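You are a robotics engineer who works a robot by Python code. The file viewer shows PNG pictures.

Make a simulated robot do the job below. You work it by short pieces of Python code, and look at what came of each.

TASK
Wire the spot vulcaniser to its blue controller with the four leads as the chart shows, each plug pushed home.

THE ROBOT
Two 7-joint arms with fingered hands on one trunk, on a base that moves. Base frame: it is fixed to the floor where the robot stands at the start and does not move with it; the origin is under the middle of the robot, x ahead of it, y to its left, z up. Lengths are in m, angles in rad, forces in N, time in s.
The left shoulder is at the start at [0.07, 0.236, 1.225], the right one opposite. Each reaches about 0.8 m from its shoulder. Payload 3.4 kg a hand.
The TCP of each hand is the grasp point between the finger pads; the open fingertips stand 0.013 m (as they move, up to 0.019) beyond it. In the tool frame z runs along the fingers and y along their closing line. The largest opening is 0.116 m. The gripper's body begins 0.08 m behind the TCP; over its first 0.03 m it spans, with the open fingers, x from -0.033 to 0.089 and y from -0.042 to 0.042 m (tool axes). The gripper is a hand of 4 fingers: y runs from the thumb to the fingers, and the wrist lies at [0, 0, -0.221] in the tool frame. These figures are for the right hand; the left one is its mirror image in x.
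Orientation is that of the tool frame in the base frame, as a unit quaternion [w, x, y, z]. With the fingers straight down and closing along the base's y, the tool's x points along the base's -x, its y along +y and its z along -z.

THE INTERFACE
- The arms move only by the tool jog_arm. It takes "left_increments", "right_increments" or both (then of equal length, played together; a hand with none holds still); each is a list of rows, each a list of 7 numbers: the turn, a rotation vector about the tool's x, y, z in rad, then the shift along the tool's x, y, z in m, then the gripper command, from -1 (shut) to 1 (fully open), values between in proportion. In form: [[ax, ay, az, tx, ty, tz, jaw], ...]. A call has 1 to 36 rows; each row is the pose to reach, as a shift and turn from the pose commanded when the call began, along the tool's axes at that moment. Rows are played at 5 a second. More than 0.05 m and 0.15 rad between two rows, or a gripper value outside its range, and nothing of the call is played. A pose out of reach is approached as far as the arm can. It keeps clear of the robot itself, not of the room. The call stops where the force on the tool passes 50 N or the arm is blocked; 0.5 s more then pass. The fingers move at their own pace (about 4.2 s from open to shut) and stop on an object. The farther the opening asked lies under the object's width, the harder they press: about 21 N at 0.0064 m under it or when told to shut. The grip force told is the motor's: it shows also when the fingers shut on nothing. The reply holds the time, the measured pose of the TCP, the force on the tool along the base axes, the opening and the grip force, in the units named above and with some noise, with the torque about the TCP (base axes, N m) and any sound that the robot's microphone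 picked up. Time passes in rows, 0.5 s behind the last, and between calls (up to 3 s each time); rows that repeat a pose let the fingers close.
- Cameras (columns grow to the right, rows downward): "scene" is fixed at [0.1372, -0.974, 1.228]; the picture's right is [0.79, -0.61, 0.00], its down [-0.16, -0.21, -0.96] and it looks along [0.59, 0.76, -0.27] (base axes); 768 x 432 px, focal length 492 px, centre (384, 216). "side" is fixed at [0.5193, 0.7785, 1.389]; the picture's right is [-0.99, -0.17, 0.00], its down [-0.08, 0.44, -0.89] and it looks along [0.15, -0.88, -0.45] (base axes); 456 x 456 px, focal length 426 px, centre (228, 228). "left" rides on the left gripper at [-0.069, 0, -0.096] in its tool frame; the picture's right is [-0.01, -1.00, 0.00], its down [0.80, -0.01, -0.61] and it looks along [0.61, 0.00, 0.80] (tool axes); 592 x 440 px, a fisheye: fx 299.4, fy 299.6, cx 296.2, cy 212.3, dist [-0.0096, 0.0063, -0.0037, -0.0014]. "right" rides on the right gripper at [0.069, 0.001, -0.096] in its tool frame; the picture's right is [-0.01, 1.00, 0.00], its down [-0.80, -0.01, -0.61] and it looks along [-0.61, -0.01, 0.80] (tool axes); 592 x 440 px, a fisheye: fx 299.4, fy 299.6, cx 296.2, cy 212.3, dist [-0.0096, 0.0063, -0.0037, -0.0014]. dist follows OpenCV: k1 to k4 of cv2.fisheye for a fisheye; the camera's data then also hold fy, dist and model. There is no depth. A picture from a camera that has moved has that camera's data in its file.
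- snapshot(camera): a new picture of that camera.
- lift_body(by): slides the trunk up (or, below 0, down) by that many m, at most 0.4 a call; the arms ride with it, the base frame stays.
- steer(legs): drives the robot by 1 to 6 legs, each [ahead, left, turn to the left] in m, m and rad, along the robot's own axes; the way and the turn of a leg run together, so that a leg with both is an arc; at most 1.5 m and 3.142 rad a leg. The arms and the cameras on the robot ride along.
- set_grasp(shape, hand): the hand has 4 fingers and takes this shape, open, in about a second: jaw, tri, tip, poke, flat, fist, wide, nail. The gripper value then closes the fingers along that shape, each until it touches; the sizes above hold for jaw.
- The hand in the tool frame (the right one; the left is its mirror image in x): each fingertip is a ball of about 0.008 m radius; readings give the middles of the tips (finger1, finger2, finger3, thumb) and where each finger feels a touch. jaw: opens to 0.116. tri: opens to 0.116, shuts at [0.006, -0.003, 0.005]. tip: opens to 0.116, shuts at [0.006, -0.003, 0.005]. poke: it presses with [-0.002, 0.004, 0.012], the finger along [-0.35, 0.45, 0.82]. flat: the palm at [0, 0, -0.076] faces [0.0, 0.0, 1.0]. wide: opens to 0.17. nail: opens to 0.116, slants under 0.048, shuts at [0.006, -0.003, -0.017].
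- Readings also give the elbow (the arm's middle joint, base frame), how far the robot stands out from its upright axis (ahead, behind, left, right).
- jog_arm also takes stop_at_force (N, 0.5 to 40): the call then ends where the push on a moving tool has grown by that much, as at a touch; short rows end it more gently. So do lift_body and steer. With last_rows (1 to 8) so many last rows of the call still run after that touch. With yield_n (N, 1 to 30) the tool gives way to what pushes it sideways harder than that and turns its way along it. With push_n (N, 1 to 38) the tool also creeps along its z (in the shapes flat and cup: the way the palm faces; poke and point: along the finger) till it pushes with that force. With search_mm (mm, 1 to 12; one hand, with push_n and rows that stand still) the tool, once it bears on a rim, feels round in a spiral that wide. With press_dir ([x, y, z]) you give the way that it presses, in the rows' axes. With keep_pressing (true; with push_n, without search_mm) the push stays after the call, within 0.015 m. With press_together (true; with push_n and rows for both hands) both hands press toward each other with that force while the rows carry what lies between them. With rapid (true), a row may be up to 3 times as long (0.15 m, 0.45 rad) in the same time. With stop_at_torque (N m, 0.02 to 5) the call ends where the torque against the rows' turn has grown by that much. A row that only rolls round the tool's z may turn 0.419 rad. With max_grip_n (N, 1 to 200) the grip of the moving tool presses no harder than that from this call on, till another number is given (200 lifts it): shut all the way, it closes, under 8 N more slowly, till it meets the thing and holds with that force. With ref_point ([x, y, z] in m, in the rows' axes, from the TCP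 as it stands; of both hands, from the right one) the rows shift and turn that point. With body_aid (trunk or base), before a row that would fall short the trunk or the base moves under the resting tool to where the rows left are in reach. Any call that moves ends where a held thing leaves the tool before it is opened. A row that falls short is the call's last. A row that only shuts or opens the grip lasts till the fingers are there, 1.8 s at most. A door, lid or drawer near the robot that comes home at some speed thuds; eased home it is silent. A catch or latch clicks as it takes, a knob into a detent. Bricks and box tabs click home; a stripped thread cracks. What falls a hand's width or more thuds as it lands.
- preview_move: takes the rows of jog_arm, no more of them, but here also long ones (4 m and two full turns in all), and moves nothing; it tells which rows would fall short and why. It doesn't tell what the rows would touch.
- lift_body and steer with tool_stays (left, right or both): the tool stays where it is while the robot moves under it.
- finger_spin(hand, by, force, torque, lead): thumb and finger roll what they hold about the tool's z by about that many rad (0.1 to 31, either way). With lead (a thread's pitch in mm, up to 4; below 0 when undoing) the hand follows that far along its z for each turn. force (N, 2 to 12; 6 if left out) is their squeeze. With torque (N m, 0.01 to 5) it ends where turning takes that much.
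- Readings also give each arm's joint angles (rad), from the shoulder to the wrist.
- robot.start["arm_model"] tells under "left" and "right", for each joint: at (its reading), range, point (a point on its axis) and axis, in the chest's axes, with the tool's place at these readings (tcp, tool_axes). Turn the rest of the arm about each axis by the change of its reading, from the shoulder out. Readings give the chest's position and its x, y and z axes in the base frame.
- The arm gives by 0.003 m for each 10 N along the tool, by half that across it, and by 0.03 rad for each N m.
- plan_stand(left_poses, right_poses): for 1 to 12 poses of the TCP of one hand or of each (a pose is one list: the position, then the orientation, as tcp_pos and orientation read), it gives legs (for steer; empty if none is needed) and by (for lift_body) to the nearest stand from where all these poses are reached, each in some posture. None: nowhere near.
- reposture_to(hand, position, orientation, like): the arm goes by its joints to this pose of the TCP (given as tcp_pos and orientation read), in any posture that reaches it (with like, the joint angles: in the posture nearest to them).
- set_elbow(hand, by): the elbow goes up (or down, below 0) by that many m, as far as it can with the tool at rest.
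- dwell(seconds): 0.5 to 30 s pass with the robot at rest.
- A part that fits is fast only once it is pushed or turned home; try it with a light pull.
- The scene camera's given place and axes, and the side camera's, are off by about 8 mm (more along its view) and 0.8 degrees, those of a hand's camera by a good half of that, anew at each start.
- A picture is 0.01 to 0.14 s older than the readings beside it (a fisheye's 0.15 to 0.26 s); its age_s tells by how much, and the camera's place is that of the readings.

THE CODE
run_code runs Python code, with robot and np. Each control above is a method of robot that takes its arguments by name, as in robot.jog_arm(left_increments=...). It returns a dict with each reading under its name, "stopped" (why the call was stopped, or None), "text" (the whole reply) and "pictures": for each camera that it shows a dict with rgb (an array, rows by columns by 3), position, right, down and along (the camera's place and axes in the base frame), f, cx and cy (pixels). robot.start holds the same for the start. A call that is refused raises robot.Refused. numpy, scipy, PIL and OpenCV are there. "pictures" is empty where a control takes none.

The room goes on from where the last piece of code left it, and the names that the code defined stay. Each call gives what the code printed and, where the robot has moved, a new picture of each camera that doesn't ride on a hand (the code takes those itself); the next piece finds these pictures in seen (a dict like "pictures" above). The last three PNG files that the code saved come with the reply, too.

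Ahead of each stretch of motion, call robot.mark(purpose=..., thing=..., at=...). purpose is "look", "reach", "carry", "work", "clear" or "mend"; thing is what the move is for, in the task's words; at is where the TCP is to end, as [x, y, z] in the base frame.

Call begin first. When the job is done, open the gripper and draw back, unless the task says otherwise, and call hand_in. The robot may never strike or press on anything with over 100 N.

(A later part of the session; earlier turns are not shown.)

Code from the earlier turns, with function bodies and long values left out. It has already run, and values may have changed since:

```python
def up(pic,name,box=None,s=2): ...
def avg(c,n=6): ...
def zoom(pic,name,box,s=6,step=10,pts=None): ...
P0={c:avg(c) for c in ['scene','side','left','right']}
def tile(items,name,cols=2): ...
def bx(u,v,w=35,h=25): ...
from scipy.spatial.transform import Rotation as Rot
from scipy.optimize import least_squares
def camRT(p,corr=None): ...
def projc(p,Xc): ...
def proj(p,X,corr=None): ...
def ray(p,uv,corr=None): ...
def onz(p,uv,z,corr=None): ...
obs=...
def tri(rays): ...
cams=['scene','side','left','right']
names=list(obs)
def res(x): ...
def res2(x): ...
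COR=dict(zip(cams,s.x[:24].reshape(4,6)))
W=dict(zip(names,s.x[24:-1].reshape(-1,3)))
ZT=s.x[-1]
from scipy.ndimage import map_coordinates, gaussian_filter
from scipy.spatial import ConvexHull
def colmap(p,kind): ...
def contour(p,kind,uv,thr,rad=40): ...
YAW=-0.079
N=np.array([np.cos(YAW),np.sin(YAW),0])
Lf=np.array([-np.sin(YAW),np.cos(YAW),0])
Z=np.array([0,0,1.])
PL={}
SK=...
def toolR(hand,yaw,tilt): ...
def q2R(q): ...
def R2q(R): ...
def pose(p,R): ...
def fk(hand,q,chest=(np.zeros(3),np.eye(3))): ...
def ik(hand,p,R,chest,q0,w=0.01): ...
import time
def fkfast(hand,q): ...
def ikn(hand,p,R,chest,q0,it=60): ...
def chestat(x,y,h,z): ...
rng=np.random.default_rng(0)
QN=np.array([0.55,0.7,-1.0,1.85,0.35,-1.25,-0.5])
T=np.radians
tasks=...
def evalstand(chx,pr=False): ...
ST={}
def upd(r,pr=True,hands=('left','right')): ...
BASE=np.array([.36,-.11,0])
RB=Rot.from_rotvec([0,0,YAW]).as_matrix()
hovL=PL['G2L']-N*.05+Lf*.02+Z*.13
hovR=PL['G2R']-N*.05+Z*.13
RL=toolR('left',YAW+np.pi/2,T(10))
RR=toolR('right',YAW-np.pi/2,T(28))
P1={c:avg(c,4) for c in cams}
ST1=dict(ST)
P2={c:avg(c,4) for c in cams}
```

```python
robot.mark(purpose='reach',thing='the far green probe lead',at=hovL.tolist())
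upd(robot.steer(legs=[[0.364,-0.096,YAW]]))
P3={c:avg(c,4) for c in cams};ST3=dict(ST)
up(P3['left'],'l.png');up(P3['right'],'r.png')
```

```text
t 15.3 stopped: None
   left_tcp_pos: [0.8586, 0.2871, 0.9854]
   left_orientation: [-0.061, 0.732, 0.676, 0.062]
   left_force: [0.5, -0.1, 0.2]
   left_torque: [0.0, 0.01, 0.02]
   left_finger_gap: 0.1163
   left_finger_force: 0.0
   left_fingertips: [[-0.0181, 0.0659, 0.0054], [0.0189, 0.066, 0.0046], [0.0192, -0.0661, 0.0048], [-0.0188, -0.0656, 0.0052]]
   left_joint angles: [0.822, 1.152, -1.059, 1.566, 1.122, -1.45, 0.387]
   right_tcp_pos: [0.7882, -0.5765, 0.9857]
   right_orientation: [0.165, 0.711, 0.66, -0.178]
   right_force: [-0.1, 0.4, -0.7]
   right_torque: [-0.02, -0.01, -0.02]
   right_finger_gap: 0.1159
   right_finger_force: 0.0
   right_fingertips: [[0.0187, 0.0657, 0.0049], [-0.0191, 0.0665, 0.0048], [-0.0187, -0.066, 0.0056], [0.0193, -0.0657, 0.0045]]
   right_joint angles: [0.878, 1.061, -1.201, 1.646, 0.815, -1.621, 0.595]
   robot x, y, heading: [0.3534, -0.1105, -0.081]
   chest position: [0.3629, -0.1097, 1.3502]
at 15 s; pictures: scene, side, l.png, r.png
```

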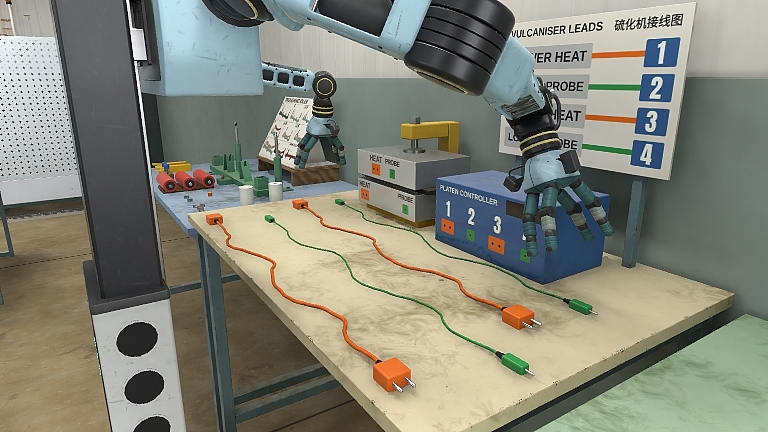

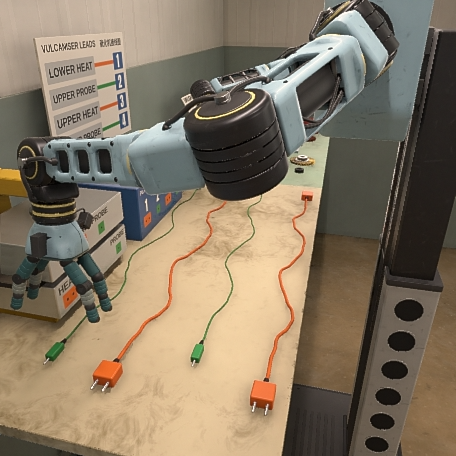

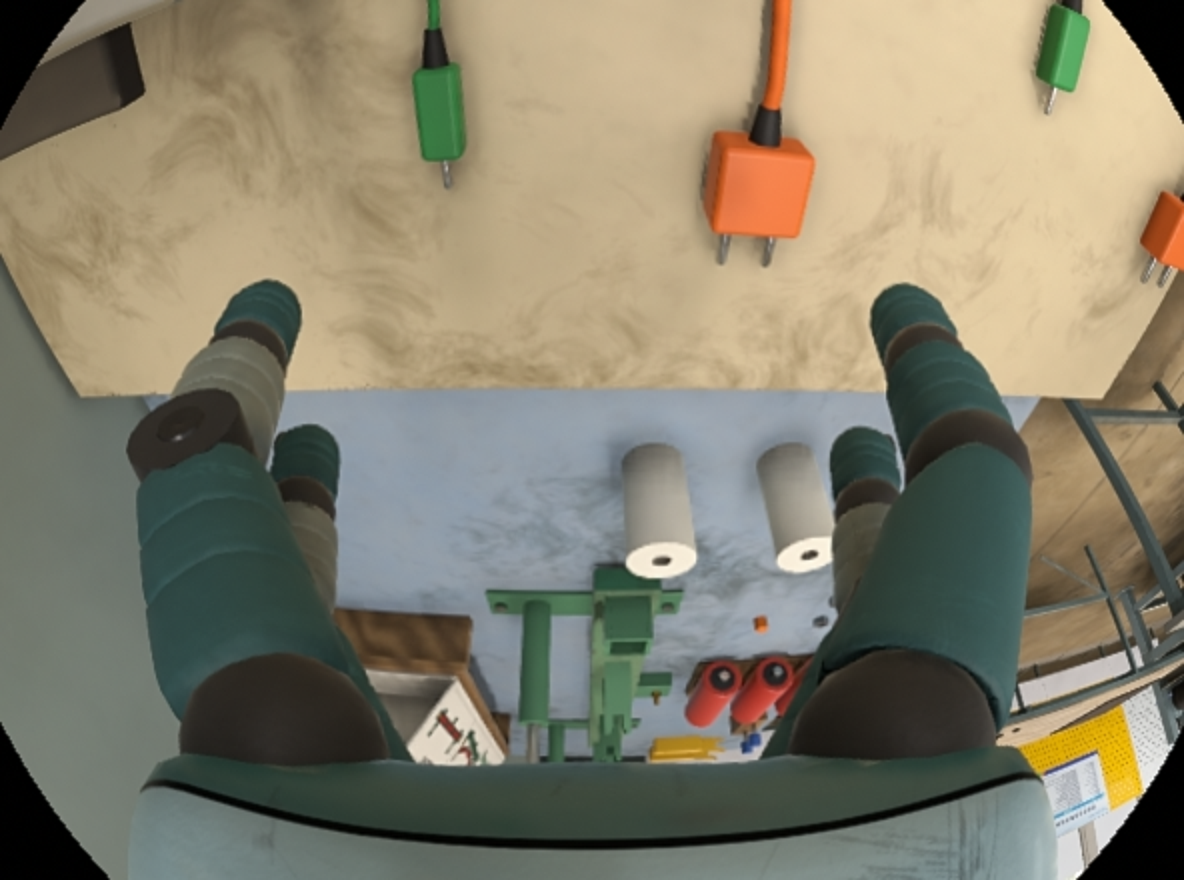

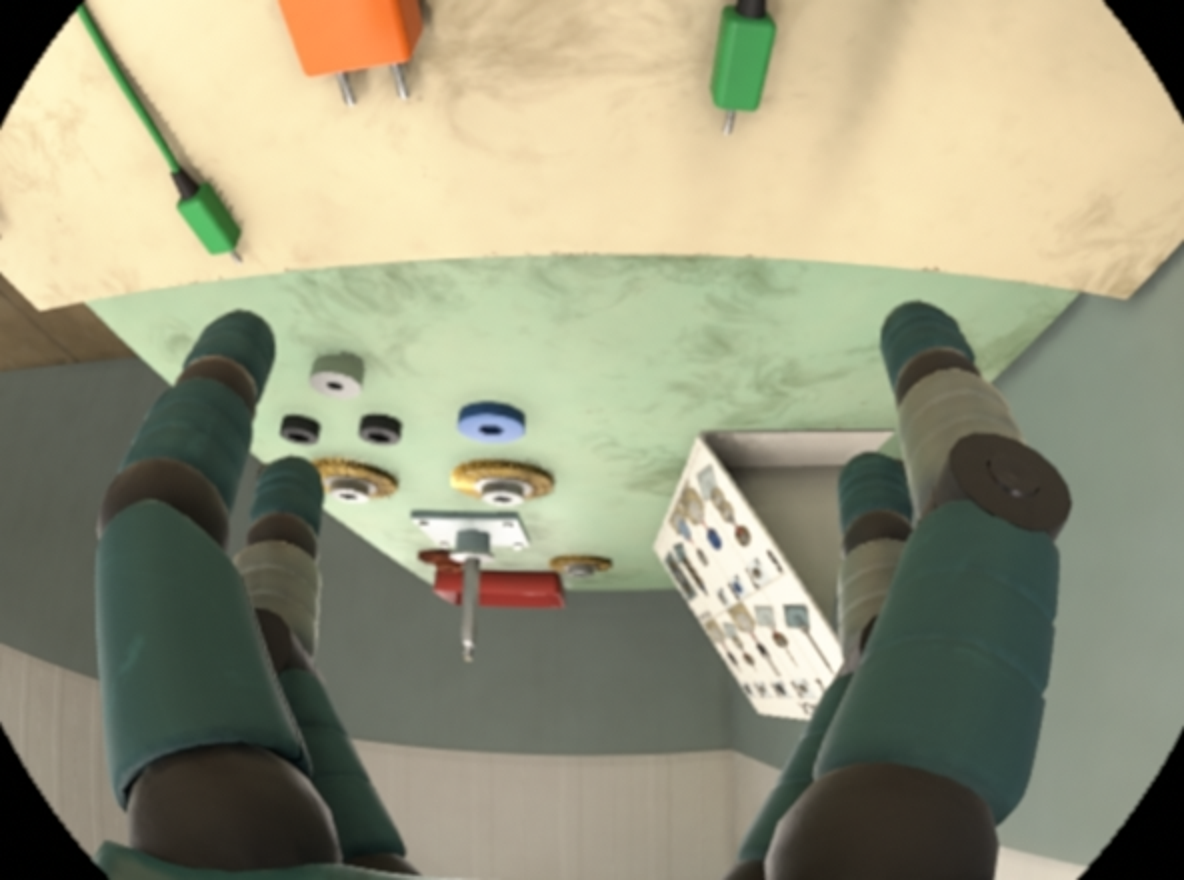

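```python
def raysc(p,uv):
    uv=np.atleast_2d(uv)
    if 'dist' in p:
        a=(uv[:,0]-p['cx'])/p['f'];b=(uv[:,1]-p['cy'])/p['fy'];td=np.hypot(a,b)+1e-12;th=td;k=p['dist']
        for _ in range(8): th=td/(1+k[0]*th**2+k[1]*th**4+k[2]*th**6+k[3]*th**8)
        return np.c_[a/td*np.sin(th),b/td*np.sin(th),np.cos(th)]
    d=np.c_[(uv[:,0]-p['cx'])/p['f'],(uv[:,1]-p['cy'])/p['f'],np.ones(len(uv))]
    return d/np.linalg.norm(d,axis=1)[:,None]
SG=np.array([[i,j,k] for i in(-1,1) for j in(-1,1) for k in(-1,1)],float)
def boxdist(o,d,half,r):
    # o origin, d dirs in box frame; signed distance of the rays from the rounded box, in px-like angle units
    h=np.array(half)-r
    U=[np.cross(d,e) for e in np.eye(3)];U+=[-u for u in U]
    for s_ in SG:
        v=o-s_*h;U.append(v-(d@v)[:,None]*d)
    U=np.array(U);U/=np.linalg.norm(U,axis=2)[...,None]+1e-12
    return ((U@o-np.abs(U)@h).max(0)-r)/np.linalg.norm(o)
def boxres(p,corr,dc,c,R,half,r=.002):
    Rc,t=camRT(p,corr)
    return boxdist(R.T@(t-c),dc@Rc.T@R,half,r)*p['f']
def lincol(p,kind):
    a=np.array(p['rgb'],float);return a
def silh(p,corr,c,R,half,r=.002,n=60):
    sp=rng.normal(size=(60,3));sp/=np.linalg.norm(sp,axis=1)[:,None]
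    pts=((SG*(np.array(half)-r))[:,None]+r*sp[None]).reshape(-1,3)
    uv=proj(p,c+pts@R.T,corr);hv=uv[ConvexHull(uv).vertices];hv=np.r_[hv,hv[:1]]
    L=np.r_[0,np.cumsum(np.linalg.norm(np.diff(hv,axis=0),axis=1))];s_=np.linspace(0,L[-1],n,endpoint=False)
    q=np.c_[np.interp(s_,L,hv[:,0]),np.interp(s_,L,hv[:,1])];tg=np.roll(q,-1,0)-np.roll(q,1,0)
    nn=np.c_[tg[:,1],-tg[:,0]];return q,nn/np.linalg.norm(nn,axis=1)[:,None]
def edges(p,kind,q,nn,rad):
    m=colmap(p,kind);im=np.array(p['rgb'],float);thr=.16 if kind=='O' else .085
    s_=np.arange(-rad,rad+.01,.1);out=[]
    for a,n in zip(q,nn):
        xy=a+s_[:,None]*n
        if xy.min()<3 or xy[:,0].max()>m.shape[1]-3 or xy[:,1].max()>m.shape[0]-3: continue
        v=map_coordinates(m,[xy[:,1]-.5,xy[:,0]-.5],order=1)
        i=np.where((v[:-1]>thr)&(v[1:]<=thr))[0]
        if len(i)==0: continue
        e=xy[i[np.argmin(np.abs(s_[i]))]]
        s2=np.arange(-2,2.01,.1);xy=e+s2[:,None]*n
        C=np.array([map_coordinates(im[...,k],[xy[:,1]-.5,xy[:,0]-.5],order=1) for k in range(3)]).T
        ch_=(C[:,0]-1.1*C[:,1]) if kind=='O' else (C[:,1]-.92*C[:,0])
        f=(ch_-ch_[-1])/(ch_[:8].mean()-ch_[-1]+1e-6);j=np.where((f[:-1]>.5)&(f[1:]<=.5))[0]
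        if len(j): out.append(xy[j[-1]]+.05*n)
    return np.array(out).reshape(-1,2)
def tipedge(p,c,r,a0,span=55):
    g=np.array(p['rgb'],float)[...,0];out=[]
    for a in np.radians(np.linspace(a0-span,a0+span,11)):
        n=np.array([np.sin(a),-np.cos(a)]);s_=np.arange(r-5,r+5,.1);xy=np.array(c)+s_[:,None]*n
        v=map_coordinates(g,[xy[:,1]-.5,xy[:,0]-.5],order=1);t=(v[:10].mean()+v[-10:].mean())/2
        j=np.where((v[:-1]<t)&(v[1:]>=t))[0]
        if len(j) and v[-10:].mean()-v[:10].mean()>40: out.append(xy[j[-1]])
    return np.array(out)
TIPS=[('left',P3['left'],(-.019,.066,.005),(134,157),16.5,25),('left',P3['left'],(-.019,-.066,.005),(452,158),16.5,-22),
('left',P3['left'],(.019,.066,.005),(154,227),15,25),('left',P3['left'],(.019,-.066,.005),(431,228),15,-25),
('right',P0['right'],(.019,-.066,.005),(120.5,172),16.5,22),('right',P0['right'],(.019,.066,.005),(457.5,167),16.5,-18),
('right',P0['right'],(-.019,-.066,.005),(145,243),15,20),('right',P0['right'],(-.019,.066,.005),(435.5,241),15,-20)]
TE=[tipedge(p,c,r,a) for _,p,_,c,r,a in TIPS]
def camtool(p,st,hand):
    R=q2R(st[hand+'_orientation']);o=dict(p)
    o['position']=R.T@(p['position']-np.array(st[hand+'_tcp_pos']))
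    for k in ['right','down','along']: o[k]=R.T@p[k]
    return o
CT={}
for h in ['left','right']:
    l=[camtool(p[h],st,h) for p,st in [(P0,robot.start),(P1,ST1),(P3,ST3)]];CT[h]=dict(l[0])
    for k in ['position','right','down','along']: CT[h][k]=np.mean([a[k] for a in l],0);print(h,k,[a[k] for a in l])
HALF={'O':np.array([.017,.0175,.011]),'G':np.array([.017,.007,.006])}
PY={n:YAW+(np.pi/2 if n[-1]=='L' else -np.pi/2) for n in PL}
def Rz(a): return Rot.from_rotvec([0,0,a]).as_matrix()
VIEWS=[('scene',P0['scene'],['O1R','G1R','O2R','G2R','O1L','O2L']),('side',P0['side'],['O1L','G1L','O2L','G2L']),('left',P0['left'],['O1L','O1R']),('right',P0['right'],['O1L','O1R']),
('right',P2['right'],['O1R','G1R','O2R','G2R']),('left',P3['left'],['G2L','O2L','G1L','O1L']),('right',P3['right'],['G2R','O2R','G1R'])]
pn=list(PL)
def getE(rad):
    E=[]
    for c,p,ns in VIEWS:
        for n in ns:
            q,nn=silh(p,COR[c],PL[n],Rz(PY[n]),HALF[n[0]],n=30);e=edges(p,n[0],q,nn,rad)
            if len(e)>3: E.append((c,p,n,raysc(p,e),e))
    return E
OB={c:([i for i,n in enumerate(names) if c in obs[n] and n[0]!='O'],) for c in cams}
OB={c:(OB[c][0],np.array([obs[names[i]][c] for i in OB[c][0]])) for c in cams}
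nw=21
def unpack(x): return dict(zip(cams,x[:24].reshape(4,6))),x[24:24+3*nw].reshape(-1,3),x[24+3*nw:48+3*nw].reshape(8,3),x[-8],{'O':x[-7:-4],'G':x[-4:-1]},x[-1]
def res3(x,E):
    C,X,pl,zt,hf,rt=unpack(x);r=[]
    for c in cams:
        r.append(((proj(P0[c],X[OB[c][0]],C[c])-OB[c][1])/.4).ravel())
        k=1 if c in('scene','side') else .55
        r.append(np.r_[C[c][:3]/(.009*k),C[c][3:]/(.005*k)])
    Xd=dict(zip(names,X))
    r.append([(Xd[n][2]-zt)/.001 for n in ['tNL','tNR','cBLF','cBRF']])
    for g in [['1a','1b','2','3a','3b','4'],['LHa','LHb','LP'],['UHa','UHb','UP'],['cTLF','cTRF','cTLB']]:
        z=np.array([Xd[n][2] for n in g]);r.append((z-z.mean())/.0004)
    for (h,p,c3,_,_,_),e in zip(TIPS,TE):
        Rc,t=camRT(CT[h],C[h]);d=raysc(p,e)@Rc.T;v=np.array(c3)-t
        r.append((np.linalg.norm(np.cross(d,v),axis=1)-rt)/.0004)
    for c,p,n,dc,e in E:
        a=pl[pn.index(n)];r.append(boxres(p,C[c],dc,np.array([a[0],a[1],zt+hf[n[0]][2]]),Rz(a[2]),hf[n[0]])/1.0)
    r.append([(rt-.008)/.0003])
    return np.concatenate(r)
x=np.r_[np.ravel([COR[c] for c in cams]),np.ravel([W[n] for n in names[:nw]]),np.ravel([[PL[n][0],PL[n][1],PY[n]] for n in pn]),ZT,HALF['O'],HALF['G'],.008]
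t0=time.time()
for rad in (8,4,2.5):
    E=getE(rad);s=least_squares(res3,x,args=(E,),loss='soft_l1',x_scale=.01,max_nfev=8);x=s.x
    COR,X,pl,ZT,HALF,rt=unpack(x)
    for n,a in zip(pn,pl): PL[n]=np.array([a[0],a[1],ZT+HALF[n[0]][2]]);PY[n]=a[2]
    print(s.cost,len(s.fun),ZT,HALF,rt,time.time()-t0)
print(COR)
for n in pn: print(n,PL[n],np.degrees(PY[n]-YAW))
for n,a in zip(names,X): print(n,a)
for c,p,n,dc,e in E: print(c,n,len(e),np.round(np.sqrt(np.mean(boxres(p,COR[c],dc,PL[n],Rz(PY[n]),HALF[n[0]])**2)),2))
```

```text
left position [array([-0.068 ,  0.0009, -0.0935]), array([-0.0697,  0.    , -0.0949]), array([-0.0719,  0.0006, -0.0936])]
left right [array([-0.01  , -1.    ,  0.0018]), array([-0.0097, -1.    ,  0.0005]), array([-0.0076, -1.    , -0.0015])]
left down [array([ 0.795 , -0.0091, -0.6065]), array([ 0.7948, -0.0081, -0.6068]), array([ 0.7945, -0.0051, -0.6072])]
left along [array([ 0.6065, -0.0046,  0.795 ]), array([ 0.6067, -0.0056,  0.7948]), array([ 0.6072, -0.0057,  0.7946])]
right position [array([ 0.0688,  0.0007, -0.0959]), array([ 0.0706,  0.0001, -0.0966]), array([ 0.0693,  0.0004, -0.095 ])]
right right [array([-0.0115,  1.    ,  0.0012]), array([-0.0088,  1.    ,  0.0011]), array([-0.009 ,  0.9999,  0.0021])]
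right down [array([-0.7949, -0.0085, -0.6068]), array([-0.7946, -0.0064, -0.6071]), array([-0.7951, -0.0061, -0.6064])]
right along [array([-0.6068, -0.0079,  0.7949]), array([-0.607 , -0.0062,  0.7947]), array([-0.6064, -0.0071,  0.7951])]
180.799585076428 946 0.8494841397226573 {'O': array([0.0175, 0.0176, 0.0106]), 'G': array([0.017 , 0.0074, 0.0063])} 0.007498797986360837 2.8956029415130615
122.31716876837268 937 0.850114458768815 {'O': array([0.0175, 0.0175, 0.0105]), 'G': array([0.0169, 0.0073, 0.0064])} 0.0075312520477659635 5.793627500534058
93.44463585928867 923 0.8500792105255013 {'O': array([0.0176, 0.0176, 0.0105]), 'G': array([0.017 , 0.0073, 0.0064])} 0.007521854140318394 8.647135972976685
{'scene': array([-0.0059, -0.0041,  0.0024, -0.0078,  0.0033,  0.0008]), 'side': array([ 0.0046,  0.0041, -0.005 ,  0.0037,  0.0007, -0.0008]), 'left': array([ 0.0055,  0.0087,  0.0053,  0.0002,  0.0032, -0.0003]), 'right': array([ 0.0063, -0.002 ,  0.0016,  0.0042, -0.0044,  0.0076])}
O1L [0.5372 0.2989 0.8606] 89.28553814977721
G1L [0.6601 0.2225 0.8565] 92.58783953434119
O2L [0.7933 0.2973 0.8606] 89.56390445396288
G2L [0.9083 0.2612 0.8565] 89.75732940385704
O1R [ 0.4702 -0.542   0.8606] -90.47464349744028
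G1R [ 0.6185 -0.6188  0.8565] -88.00491359724776
O2R [ 0.7238 -0.5416  0.8606] -90.30474705694442
G2R [ 0.8398 -0.5782  0.8565] -90.39017105571855
UHa [0.9226 0.1066 0.9805]
UHb [0.9211 0.0883 0.9805]
UP [0.9162 0.0176 0.9805]
LHa [0.9279 0.1665 0.8978]
LHb [0.9264 0.1481 0.8979]
LP [ 0.9112 -0.0421  0.8977]
1a [ 0.8976 -0.1981  0.8951]
1b [ 0.8962 -0.2172  0.895 ]
2 [ 0.8913 -0.2834  0.895 ]
3a [ 0.8855 -0.3499  0.895 ]
3b [ 0.8846 -0.3687  0.8949]
4 [ 0.879  -0.4353  0.895 ]
cTLF [ 0.9016 -0.1633  0.9984]
cTRF [ 0.8767 -0.4789  0.9983]
cBLF [ 0.9032 -0.1635  0.8514]
cBRF [ 0.8784 -0.4801  0.8509]
cTLB [ 1.0793 -0.1768  0.9988]
vTLF [0.9319 0.196  1.0232]
vTRF [ 0.9088 -0.0817  1.0231]
tNL [0.5089 0.4411 0.848 ]
tNR [ 0.4185 -0.6519  0.8499]
scene O1R 28 0.43
scene G1R 29 0.35
scene O2R 29 0.37
scene G2R 30 0.27
scene O1L 30 0.48
scene O2L 29 0.38
side O1L 27 0.25
side G1L 30 0.61
side O2L 26 0.44
side G2L 30 0.48
left O1L 29 0.53
left O1R 29 0.6
right O1L 30 0.46
right O1R 29 0.63
right O1R 19 0.24
right G1R 26 0.32
right O2R 27 0.26
right G2R 30 0.55
left G2L 30 0.33
left O2L 28 0.31
left G1L 27 0.56
left O1L 15 0.4
right G2R 27 0.6
right O2R 15 0.28
right G1R 28 0.51
at 15 s; pictures: none, as the robot has not moved
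```

```python
W.update(dict(zip(names,X)))
SK={'UH':(W['UHa']+W['UHb'])/2,'LH':(W['LHa']+W['LHb'])/2,'UP':W['UP'],'LP':W['LP'],'1':(W['1a']+W['1b'])/2,'2':W['2'],'3':(W['3a']+W['3b'])/2,'4':W['4']}
TB=np.c_[N,Lf,Z]
def tb(p): return np.asarray(p)@TB
def wb(*a): return TB@np.array(a,float)
for n in SK: print(n,tb(SK[n]))
print('belt',tb(tri([ray(P0['side'],(34.7,291.7),COR['side']),ray(P3['left'],(72.5,46.5),COR['left'])])))
print('arm front top right',tb(tri([ray(P0['side'],(58,174.5),COR['side']),ray(P0['scene'],(409.5,126),COR['scene'])])))
print('arm front top left',tb(tri([ray(P0['side'],(43,182),COR['side']),ray(P0['scene'],(401,124.5),COR['scene'])])))
for n in ['vTLF','vTRF','cTLF','cTRF']: print(n,tb(W[n]))
for p in (P1,P2,P3): print(p['left']['position'],p['right']['position'],np.linalg.norm(p['left']['position']-p['right']['position']))
# plate on the hand
for uv0,uv1 in [((326.5,67),(334,346)),((324,88),(332,373))]:
    rs=[]
    for p,st,uv in [(P0['side'],robot.start,uv0),(P1['side'],ST1,uv1)]:
        t,d=ray(p,uv,COR['side']);R=q2R(st['left_orientation']);rs.append((R.T@(t-st['left_tcp_pos']),R.T@d))
    print('plate',tri(rs))
def cur(h): return np.array(ST[h+'_tcp_pos']),q2R(ST[h+'_orientation'])
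CMD={h:cur(h) for h in ('left','right')};GR={'left':1.,'right':1.}
def gv(op): return float(np.clip(op/.116*2-1,-1,1))
from scipy.interpolate import PchipInterpolator
def path(h,wps,n,ease=True):
    # wps: list of (pos,R); smooth path from the commanded pose
    p0,R0=CMD[h];Ps=np.array([p0]+[w[0] for w in wps]);Rv=np.array([np.zeros(3)]+[Rot.from_matrix(w[1]@R0.T).as_rotvec() for w in wps])
    d=np.maximum(np.linalg.norm(np.diff(Ps,axis=0),axis=1)/.03,np.linalg.norm(np.diff(Rv,axis=0),axis=1)/.1)**.7+1e-6
    u=np.r_[0,np.cumsum(d)]/d.sum();f=PchipInterpolator(u,np.c_[Ps,Rv])
    t=np.arange(1,n+1)/n
    if ease: t=.45*t+.55*(3*t**2-2*t**3)
    return [(v[:3],Rot.from_rotvec(v[3:]).as_matrix()@R0) for v in f(t)]
def rows(h,ps,g=None):
    p0,R0=CMD[h]
    if g is None: g=GR[h]
    gs=np.broadcast_to(g,len(ps))
    return [[float(v) for v in np.r_[Rot.from_matrix(R0.T@R).as_rotvec(),R0.T@(p-p0),gi]] for (p,R),gi in zip(ps,gs)]
def play(paths,g={},pr=True,**kw):
    a={h+'_increments':rows(h,ps,g.get(h)) for h,ps in paths.items()}
    r=upd(robot.jog_arm(**a,**kw),pr,hands=list(paths))
    for h,ps in paths.items():
        GR[h]=a[h+'_increments'][-1][6];m=cur(h)
        e=m[0]-ps[-1][0];er=Rot.from_matrix(m[1]@ps[-1][1].T).as_rotvec()
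        print(h,'off aim mm',np.round(tb(e)*1000,1),'deg',np.round(np.degrees(tb(er)),2),'at',tb(m[0]))
        CMD[h]=m if (r['stopped'] or 'push_n' in kw or 'yield_n' in kw or np.linalg.norm(e)>.005) else ps[-1]
    return r
def prev(paths): print(robot.preview_move(**{h+'_increments':rows(h,ps) for h,ps in paths.items()})['text'])
```

```text
UH [0.9113 0.1699 0.9805]
LH [0.9118 0.23   0.8979]
UP [0.912  0.0898 0.9805]
LP [0.9117 0.03   0.8977]
1 [ 0.9105 -0.1363  0.8951]
2 [ 0.9109 -0.2122  0.895 ]
3 [ 0.9106 -0.2883  0.895 ]
4 [ 0.9106 -0.3645  0.895 ]
belt [0.9388 0.2877 0.9428]
arm front top right [0.9803 0.1095 1.0988]
arm front top left [0.9837 0.1537 1.0987]
vTLF [0.9135 0.269  1.0232]
vTRF [ 0.9125 -0.0097  1.0231]
cTLF [ 0.9117 -0.0916  0.9984]
cTRF [ 0.9118 -0.4082  0.9983]
[0.4666 0.3489 1.0665] [ 0.4628 -0.3257  1.0372] 0.6752466882554848
[0.4666 0.349  1.0665] [ 0.4628 -0.3258  1.0372] 0.6754464967708397
[0.8528 0.2003 1.0651] [ 0.7965 -0.4709  1.0369] 0.6741471426921574
plate [ 0.0511  0.0003 -0.1237]
plate [ 0.0501 -0.0007 -0.0929]
at 15 s; pictures: none, as the robot has not moved
```

```python
BOX={'vulc':([.911,-.011,.85],[1.14,.270,1.024]),'belt':([.935,-.035,.935],[1.14,.292,.945]),'arm':([.98,.105,1.02],[1.2,.158,1.125]),'ctrl':([.9105,-.409,.85],[1.09,-.091,.999])}
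def gridbox(a,b,n=5): return np.array(np.meshgrid(*[np.linspace(i,j,n) for i,j in zip(a,b)])).reshape(3,-1).T
ang=np.linspace(0,2*np.pi,16,endpoint=False)
HP={'body':gridbox([-.033,-.042,-.123],[.033,.042,-.08]),'plate':gridbox([-.052,-.008,-.124],[-.033,.008,-.093],3),'cam':gridbox([.055,-.015,-.118],[.092,.015,-.085],3),
    'wrist':np.array([[.033*np.cos(a),.033*np.sin(a),z] for a in ang for z in np.linspace(-.123,-.19,8)]+[[.048*np.cos(a),.048*np.sin(a),z] for a in ang for z in np.linspace(-.19,-.26,5)])}
def clear(h,ps):
    out={}
    for k,pts in HP.items():
        pts=pts*([1,1,1] if h=='right' else [-1,1,1]);best=9
        for p,R in ps:
            w=tb(p+pts@R.T)
            for a,b in BOX.values():
                q=np.maximum(np.array(a)-w,w-np.array(b));best=min(best,(np.linalg.norm(np.maximum(q,0),axis=1)+np.minimum(q.max(1),0)).min())
        out[k]=round(float(best)*1000)
    return out
def pinch(h): return np.array([.006 if h=='right' else -.006,0,.005])
def at(h,p,R,off=None): return (p-R@(pinch(h) if off is None else off),R)
for tl in (0,5,10,15,20): print(tl,clear('left',[at('left',PL['G2L']+Z*.002,toolR('left',PY['G2L'],T(tl)))]),clear('left',[at('left',SK['UP']-N*.018,toolR('left',YAW,T(tl)))]))
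for tl in (15,20,25,30,35): print(tl,clear('right',[at('right',PL['G2R']+Z*.002,toolR('right',PY['G2R'],T(tl)))]),clear('right',[at('right',SK['2']-N*.018,toolR('right',YAW,T(tl)))]),clear('left',[at('left',SK['LP']-N*.018,toolR('left',YAW,T(tl)))]))
RL=toolR('left',PY['G2L'],T(5));RR=toolR('right',PY['G2R'],T(27))
pl_=path('left',[at('left',PL['G2L']+Z*.09+Lf*.015-N*.015,RL),at('left',PL['G2L']+Z*.035,RL)],15)
pr_=path('right',[at('right',PL['G2R']+Z*.035,RR)],15)
print(clear('left',pl_),clear('right',pr_))
assert min(clear('left',pl_).values())>5 and min(clear('right',pr_).values())>5
robot.mark(purpose='reach',thing='the plugs of the far green probe lead',at=pl_[-1][0].tolist())
g=np.maximum(np.linspace(1,gv(.02),16)[1:],gv(.032))
play({'left':pl_,'right':pr_},{'left':g,'right':g})
P4={c:avg(c,4) for c in cams};ST4=dict(ST)
up(P4['left'],'l.png');up(P4['right'],'r.png')
```

```text
0 {'body': 15, 'plate': 90, 'cam': 11, 'wrist': 39} {'body': 41, 'plate': 29, 'cam': 81, 'wrist': 49}
5 {'body': 10, 'plate': 83, 'cam': 12, 'wrist': 27} {'body': 43, 'plate': 37, 'cam': 85, 'wrist': 60}
10 {'body': 8, 'plate': 76, 'cam': 11, 'wrist': 15} {'body': 45, 'plate': 46, 'cam': 89, 'wrist': 71}
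15 {'body': 3, 'plate': 69, 'cam': 11, 'wrist': 3} {'body': 48, 'plate': 56, 'cam': 93, 'wrist': 83}
20 {'body': -7, 'plate': 58, 'cam': 12, 'wrist': -3} {'body': 51, 'plate': 63, 'cam': 97, 'wrist': 93}
15 {'body': 42, 'plate': 107, 'cam': 12, 'wrist': 40} {'body': 2, 'plate': 3, 'cam': 88, 'wrist': 32} {'body': 2, 'plate': -13, 'cam': 88, 'wrist': 15}
20 {'body': 32, 'plate': 96, 'cam': 12, 'wrist': 27} {'body': 10, 'plate': 7, 'cam': 94, 'wrist': 39} {'body': 10, 'plate': -4, 'cam': 94, 'wrist': 26}
25 {'body': 23, 'plate': 84, 'cam': 12, 'wrist': 16} {'body': 18, 'plate': 11, 'cam': 100, 'wrist': 46} {'body': 18, 'plate': 6, 'cam': 100, 'wrist': 37}
30 {'body': 14, 'plate': 73, 'cam': 12, 'wrist': 5} {'body': 26, 'plate': 19, 'cam': 105, 'wrist': 55} {'body': 26, 'plate': 16, 'cam': 105, 'wrist': 48}
35 {'body': 6, 'plate': 62, 'cam': 12, 'wrist': 0} {'body': 34, 'plate': 28, 'cam': 109, 'wrist': 63} {'body': 34, 'plate': 26, 'cam': 109, 'wrist': 59}
{'body': 24, 'plate': 91, 'cam': 12, 'wrist': 29} {'body': 19, 'plate': 84, 'cam': 12, 'wrist': 23}
t 19.7 stopped: None
   left_tcp_pos: [0.9065, 0.2647, 0.897]
   left_orientation: [-0.029, 0.735, 0.677, 0.033]
   left_force: [-1.2, 0.0, 0.1]
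   left_torque: [0.01, 0.01, 0.04]
   left_finger_gap: 0.031
   left_finger_force: 0.0
   left_fingertips: [[-0.0187, 0.0236, 0.0047], [0.0194, 0.0238, 0.0049], [0.0196, -0.0238, 0.0037], [-0.0183, -0.0247, 0.0045]]
   left_joint angles: [0.817, 0.834, -1.073, 1.077, 1.093, -1.274, 0.199]
   right_tcp_pos: [0.8391, -0.5811, 0.8999]
   right_orientation: [0.16, 0.717, 0.656, -0.174]
   right_force: [0.1, -0.1, 0.5]
   right_torque: [-0.02, -0.01, -0.02]
   right_finger_gap: 0.0326
   right_finger_force: 0.0
   right_fingertips: [[0.0192, 0.0241, 0.004], [-0.0184, 0.024, 0.0053], [-0.0196, -0.0238, 0.0049], [0.0183, -0.0235, 0.0036]]
   right_joint angles: [0.862, 0.754, -1.232, 1.126, 0.73, -1.405, 0.487]
   left joints allow a turn about the tool's z of: [3.142, -2.967]
   right joints allow a turn about the tool's z of: [3.316, -3.665]
   robot x, y, heading: [0.3535, -0.1105, -0.081]
   chest position: [0.3634, -0.1094, 1.3508]
left off aim mm [-2.  -2.2  0. ] deg [ 0.03 -0.12  0.06] at [0.8828 0.3354 0.897 ]
right off aim mm [-0.5  0.1  1.3] deg [-0.34 -0.06 -0.16] at [ 0.8823 -0.5131  0.8999]
at 20 s; pictures: scene, side, l.png, r.png
```

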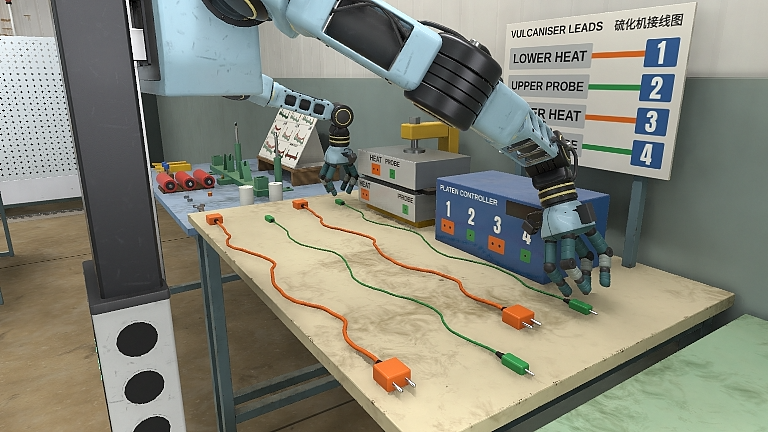

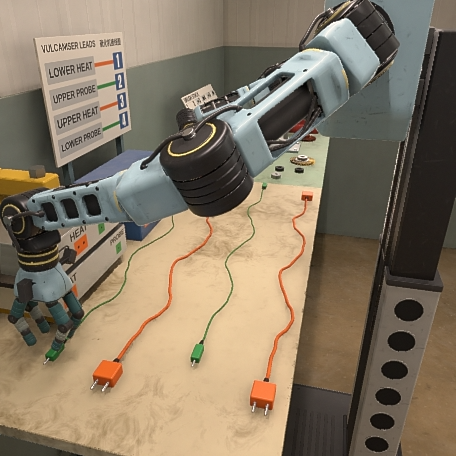

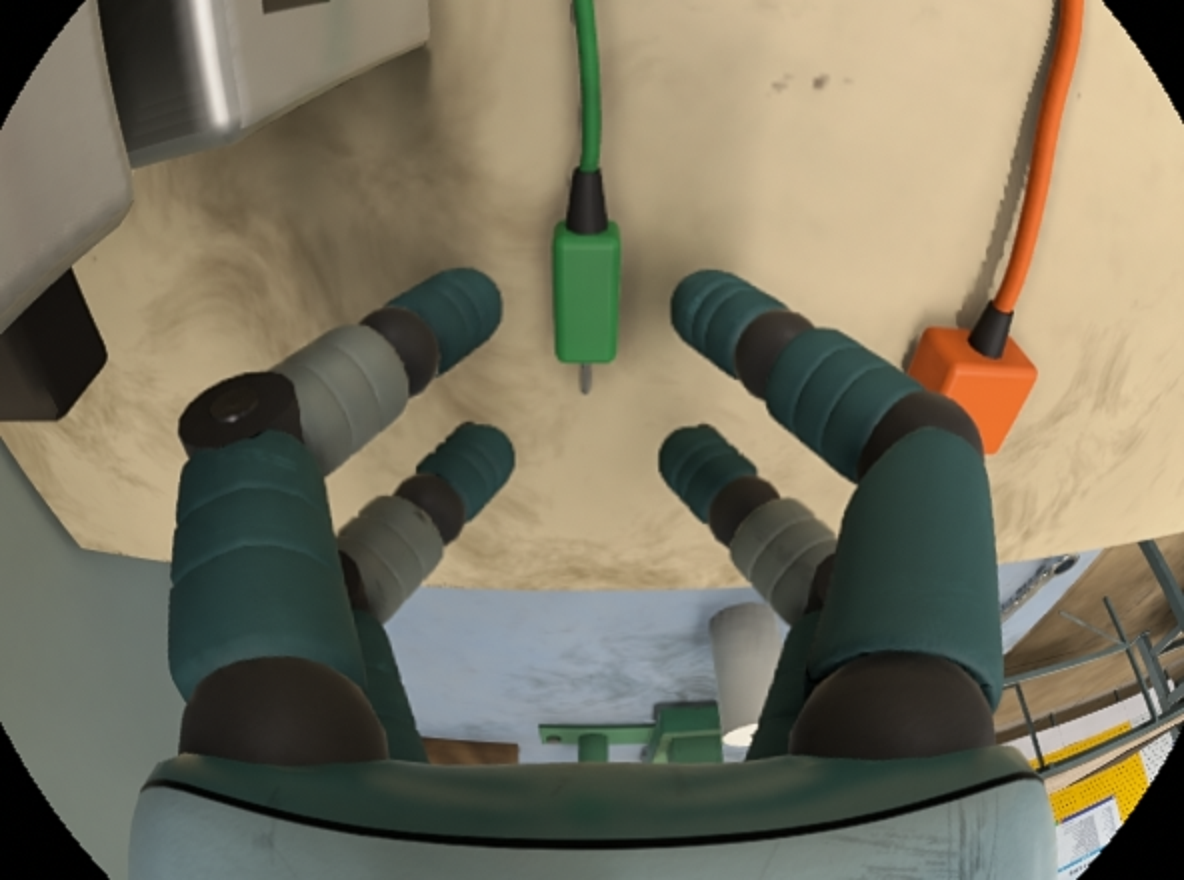

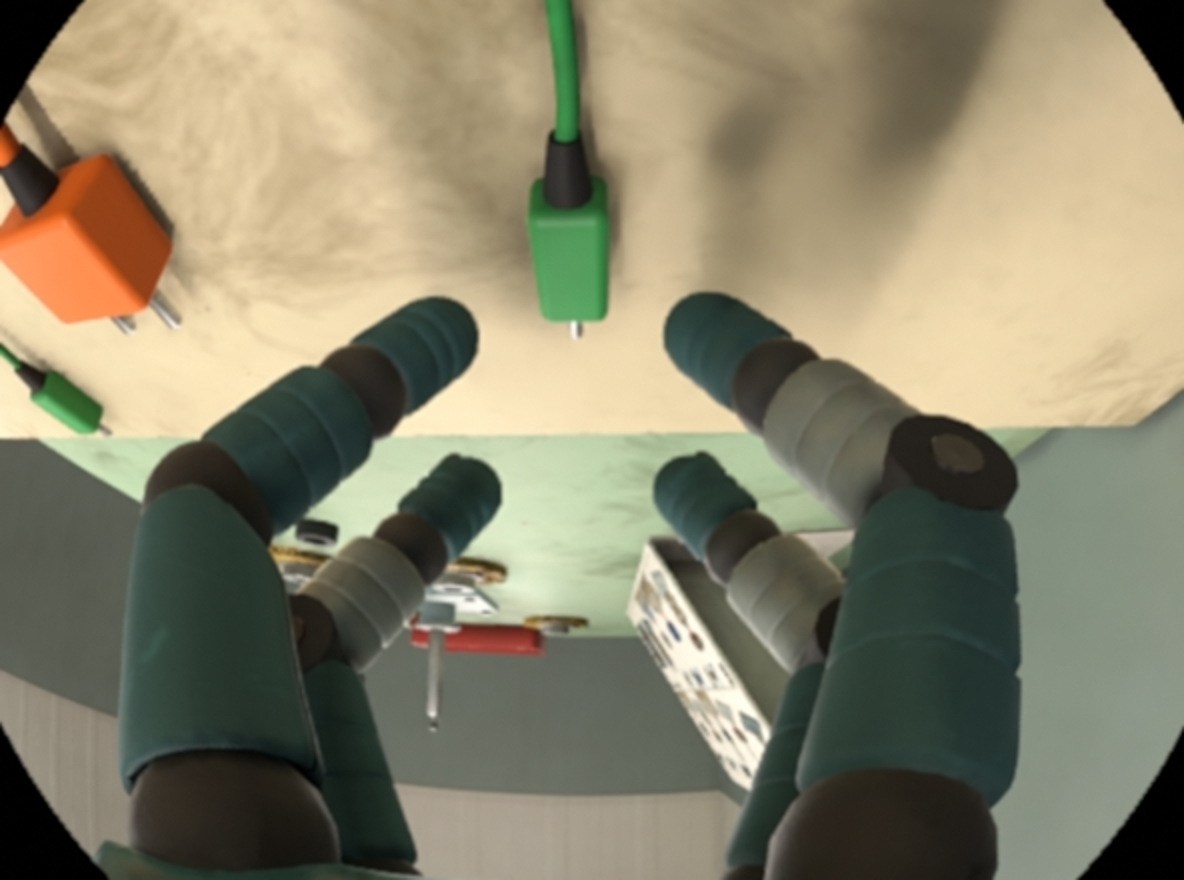

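```python
print(ST['left_shape'],ST['right_shape'])
def fitbox(p,corr,kind,c,R,free,prior=None,rads=(8,4,2.5),mask=None,n=70):
    # free: sigmas for [rx,ry,rz,tx,ty,tz] in the box frame
    x=np.zeros(6);sg=np.array(free,float)
    P_=lambda x:(c+R@x[3:],R@Rot.from_rotvec(x[:3]).as_matrix())
    for rad in rads:
        q,nn=silh(p,corr,*P_(x),HALF[kind],n=n);e=edges(p,kind,q,nn,rad)
        if mask is not None: e=e[mask(e)]
        dc=raysc(p,e)
        s=least_squares(lambda x:np.r_[boxres(p,corr,dc,*P_(x),HALF[kind])/.5,x/sg],x,loss='soft_l1' if rad>5 else 'cauchy',x_scale=sg);x=s.x
    return (*P_(x),e,np.median(np.abs(s.fun[:-6]))*.5)
for h,n in [('left','G2L'),('right','G2R')]:
    p=P4[h];print(h,'cam in tool',camtool(p,ST4,h)['position'])
    for zs in (1e-5,.01):
        c,R,e,m=fitbox(p,COR[h],'G',PL[n],Rz(PY[n]),[1e-4,1e-4,.1,.01,.01,zs])
        print(n,tb(c),tb(PL[n]),np.degrees(np.arctan2(R[1,0],R[0,0])-YAW),len(e),m)
def onx(h,uv,x):
    t,d=ray(CT[h],uv,COR[h]);return t+d*(x-t[0])/d[0]
print('knuckle',onx('left',(117,203),-.029),onx('left',(90,213),-.029),'tips',onx('left',(233.5,151),-.019),onx('left',(353,152),-.019),onx('left',(242,228),.019),onx('left',(344,229),.019))
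print('tips R',onx('right',(221,167),.019),onx('right',(351,165),.019),onx('right',(235.5,245),-.019),onx('right',(342,244),-.019))
print('belt',tb(tri([ray(P0['side'],(34.7,291.7),COR['side']),ray(P3['left'],(72.5,46.5),COR['left']),ray(P4['left'],(53,178),COR['left'])])))
print('upper platen corner',tb(onz(P4['left'],(65,100),.951,COR['left'])), 'lower',tb(onz(P4['left'],(117,69),.868,COR['left'])))
def fp(h): return np.array([-.019 if h=='right' else .019,0,.005])
def graspose(h,n,d,tilt,hz):
    R=toolR(h,PY[n],tilt);a=np.array([np.cos(PY[n]),np.sin(PY[n]),0]);p=PL[n]+a*(HALF[n[0]][0]-d);p[2]=ZT+hz
    return at(h,p,R,fp(h))
print(clear('left',[graspose('left','G2L',.015,0,.008)]),clear('right',[graspose('right','G2R',.027,T(2),.0093)]))
```

```text
tri tip
left cam in tool [-0.0691  0.     -0.0953]
G2L [0.8827 0.3363 0.8565] [0.8848 0.3321 0.8565] 90.07040637516033 46 0.1481148704498615
G2L [0.8821 0.3302 0.8648] [0.8848 0.3321 0.8565] 89.73239265118303 63 0.22782844993658372
right cam in tool [ 0.0705  0.0004 -0.0937]
G2R [ 0.8819 -0.5097  0.8565] [ 0.8829 -0.5101  0.8565] -90.88269544356619 61 0.48888670325866834
G2R [ 0.8819 -0.5058  0.8594] [ 0.8829 -0.5101  0.8565] -90.50225145586703 62 0.2725005262673335
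knuckle [-0.029   0.0448 -0.0415] [-0.029   0.0514 -0.0457] tips [-0.019   0.0228  0.0069] [-0.019  -0.0229  0.0063] [0.019  0.023  0.0065] [ 0.019  -0.0232  0.006 ]
tips R [ 0.019  -0.0232  0.0059] [0.019  0.0232 0.0061] [-0.019  -0.0229  0.0058] [-0.019   0.023   0.0061]
belt [0.9375 0.2887 0.944 ]
upper platen corner [0.9177 0.2706 0.951 ] lower [0.9599 0.284  0.868 ]
{'body': 8, 'plate': 71, 'cam': 11, 'wrist': 20} {'body': 35, 'plate': 103, 'cam': 12, 'wrist': 40}
at 20 s; pictures: none, as the robot has not moved
```

```python
TIPS+=[('left',P4['left'],(-.019,.0237,.005),(233.5,151),16.5,50),('left',P4['left'],(-.019,-.0237,.005),(353,152),16.5,-45),('left',P4['left'],(.019,.0237,.005),(242,228),15,75),('left',P4['left'],(.019,-.0237,.005),(344,229),15,-75),
('right',P4['right'],(.019,-.0237,.005),(221,167),17,45),('right',P4['right'],(.019,.0237,.005),(351,165),17,-45),('right',P4['right'],(-.019,-.0237,.005),(235.5,245),15,75),('right',P4['right'],(-.019,.0237,.005),(342,244),15,-75)]
TE=[tipedge(p,c,r,a) for _,p,_,c,r,a in TIPS]
CT['left']['position']=np.array([-.069,0.0002,-.0958]);CT['right']['position']=np.array([.069,.0007,-.0958])
VIEWS+=[('left',P4['left'],['G2L']),('right',P4['right'],['G2R','O2R','G1R'])]
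hv=[id(p) for c,p,_ in VIEWS if c in('left','right')]
def res4(xx,E):
    x=xx[:-3*len(hv)];dv=xx[-3*len(hv):].reshape(-1,3);E2=[]
    for c,p,n,dc,e in E:
        if id(p) in hv: p=dict(p,position=p['position']+dv[hv.index(id(p))])
        E2.append((c,p,n,dc,e))
    return np.r_[res3(x,E2),dv.ravel()/.0008]
def getE(rad):
    E=[]
    for c,p,ns in VIEWS:
        for n in ns:
            q,nn=silh(p,COR[c],PL[n],Rz(PY[n]),HALF[n[0]],n=90 if np.linalg.norm(p['position']-PL[n])<.25 else 25);e=edges(p,n[0],q,nn,rad)
            if len(e)>3: E.append((c,p,n,raysc(p,e),e))
    return E
xx=np.r_[x,np.zeros(3*len(hv))]
for rad in (7,4):
    E=getE(rad);s=least_squares(res4,xx,args=(E,),loss='soft_l1',x_scale=.01,max_nfev=8);xx=s.x
    COR,X,pl,ZT,HALF,rt=unpack(xx[:-3*len(hv)])
    for n,a in zip(pn,pl): PL[n]=np.array([a[0],a[1],ZT+HALF[n[0]][2]]);PY[n]=a[2]
    print(s.cost,len(s.fun),ZT,HALF,rt)
print(COR,xx[-3*len(hv):].reshape(-1,3))
for n in pn: print(n,tb(PL[n]),np.degrees(PY[n]-YAW))
for n,a in zip(names,X[:12]): print(n,tb(a))
it=[]
for c,p,n,dc,e in E[-4:-1]:
    q,_=silh(p,COR[c],PL[n],Rz(PY[n]),HALF[n[0]],n=40);it.append((p,bx(*q.mean(0),50,65),7,q))
tile(it[:2],'a.png')
```

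```text
265.43353943207813 1382 0.8500575514679082 {'O': array([0.0175, 0.0176, 0.0105]), 'G': array([0.017 , 0.0076, 0.0065])} 0.007421874623382627
171.91594501574633 1382 0.8505251700347619 {'O': array([0.0175, 0.0176, 0.0105]), 'G': array([0.017 , 0.0075, 0.0064])} 0.007529110338050653
{'scene': array([-0.0059, -0.0052,  0.0029, -0.0073,  0.003 ,  0.0016]), 'side': array([ 0.0056,  0.0048, -0.0062,  0.0036,  0.0015, -0.0006]), 'left': array([-0.0024,  0.0096,  0.0049, -0.0004,  0.0005,  0.0002]), 'right': array([ 0.0056, -0.0013,  0.0011,  0.0038, -0.005 ,  0.0072])} [[ 0.0013 -0.0001 -0.0002]
 [-0.0002  0.0003 -0.0003]
 [ 0.0001 -0.0004  0.0006]
 [-0.0019  0.0008  0.0015]
 [-0.0005 -0.0002 -0.    ]
 [ 0.0004  0.0003 -0.0022]
 [ 0.0002 -0.0003  0.0007]]
O1L [0.5114 0.34   0.8611] 89.72290256084624
G1L [0.64   0.2745 0.857 ] 92.88661021644907
O2L [0.7662 0.3594 0.8611] 89.47664303419198
G2L [0.8831 0.3327 0.857 ] 89.67640734821278
O1R [ 0.5114 -0.5028  0.8611] -90.34468550605854
G1R [ 0.6651 -0.5676  0.857 ] -88.84976365552772
O2R [ 0.764  -0.4821  0.8611] -90.37148065747597
G2R [ 0.8817 -0.5091  0.857 ] -90.27904506135118
UHa [0.9104 0.1796 0.9806]
UHb [0.9103 0.1612 0.9807]
UP [0.9112 0.0902 0.9806]
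LHa [0.9108 0.2396 0.898 ]
LHb [0.9108 0.2211 0.8982]
LP [0.9109 0.0302 0.898 ]
1a [ 0.9096 -0.1265  0.8956]
1b [ 0.9097 -0.1456  0.8955]
2 [ 0.9101 -0.212   0.8954]
3a [ 0.9095 -0.2787  0.8955]
3b [ 0.9101 -0.2975  0.8954]
4 [ 0.9098 -0.3642  0.8954]
at 20 s; pictures: a.png
```

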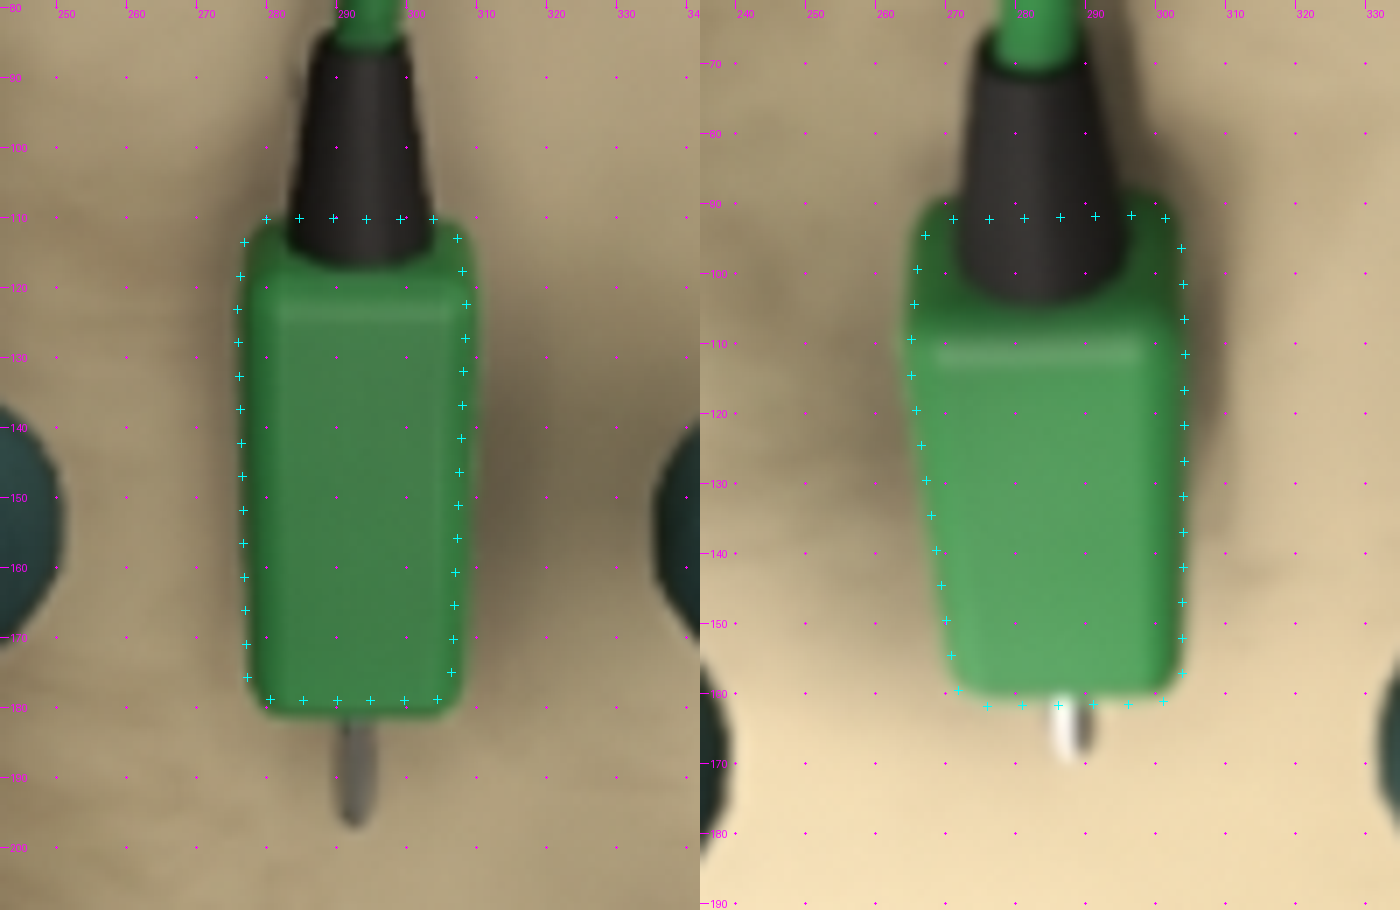

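```python
W.update(dict(zip(names,X)))
SK={'UH':(W['UHa']+W['UHb'])/2,'LH':(W['LHa']+W['LHb'])/2,'UP':W['UP'],'LP':W['LP'],'1':(W['1a']+W['1b'])/2,'2':W['2'],'3':(W['3a']+W['3b'])/2,'4':W['4']}
CMD['left']=(cur('left')[0],CMD['left'][1]);CMD['right']=((cur('right')[0]+CMD['right'][0])/2,CMD['right'][1])
gl=graspose('left','G2L',.015,0,.0082);gr=graspose('right','G2R',.026,T(2),.0095)
pl_=path('left',[(CMD['left'][0]-Z*.02-Lf*.008,toolR('left',PY['G2L'],T(2))),gl],10)
pr_=path('right',[graspose('right','G2R',.026,T(8),.026),gr],10)
print(clear('left',pl_),clear('right',pr_))
robot.mark(purpose='reach',thing='the plugs of the far green probe lead',at=gl[0].tolist())
play({'left':pl_,'right':pr_},{'left':gv(.026),'right':gv(.026)})
P5={c:avg(c,4) for c in cams};ST5=dict(ST)
tile([(P5['left'],(170,100,420,320),3),(P5['right'],(160,110,410,330),3),(P5['side'],bx(60,340,46,41),8),(P5['scene'],bx(570,295,46,41),8)],'a.png')
```

```text
{'body': 10, 'plate': 73, 'cam': 13, 'wrist': 22} {'body': 15, 'plate': 82, 'cam': 12, 'wrist': 23}
t 22.1 stopped: None
   left_tcp_pos: [0.9058, 0.2478, 0.8658]
   left_orientation: [-0.001, 0.737, 0.676, 0.001]
   left_force: [-0.9, 0.4, 0.2]
   left_torque: [0.07, -0.01, 0.0]
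   left_finger_gap: 0.026
   left_finger_force: 0.1
   left_fingertips: [[-0.0194, 0.0202, 0.0053], [0.019, 0.0209, 0.0036], [0.0185, -0.0211, 0.0048], [-0.0193, -0.0217, 0.005]]
   left_joint angles: [0.785, 0.749, -1.047, 0.937, 1.148, -1.204, 0.11]
   right_tcp_pos: [0.8421, -0.5502, 0.8638]
   right_orientation: [0.012, 0.738, 0.674, -0.015]
   right_force: [0.2, 0.0, -0.2]
   right_torque: [0.02, -0.01, 0.01]
   right_finger_gap: 0.0258
   right_finger_force: 0.0
   right_fingertips: [[0.0196, 0.0214, 0.0054], [-0.0187, 0.0216, 0.0055], [-0.0187, -0.0214, 0.0053], [0.0184, -0.021, 0.0057]]
   right_touch: [[0.0233, 0.0236, 0.0146], -, -, -]
   right_joint angles: [0.777, 0.756, -1.044, 0.965, 1.103, -1.216, 0.162]
   left joints allow a turn about the tool's z of: [3.142, -2.967]
   right joints allow a turn about the tool's z of: [2.967, -3.142]
   robot x, y, heading: [0.3535, -0.1105, -0.081]
   chest position: [0.3635, -0.1097, 1.3508]
left off aim mm [0.4 2.8 2.1] deg [ 0.16  0.01 -0.09] at [0.8834 0.3185 0.8658]
right off aim mm [ 1.1 -1.  -0.6] deg [-0.2   0.15 -0.39] at [ 0.8829 -0.482   0.8638]
at 22 s; pictures: scene, side, a.png
```

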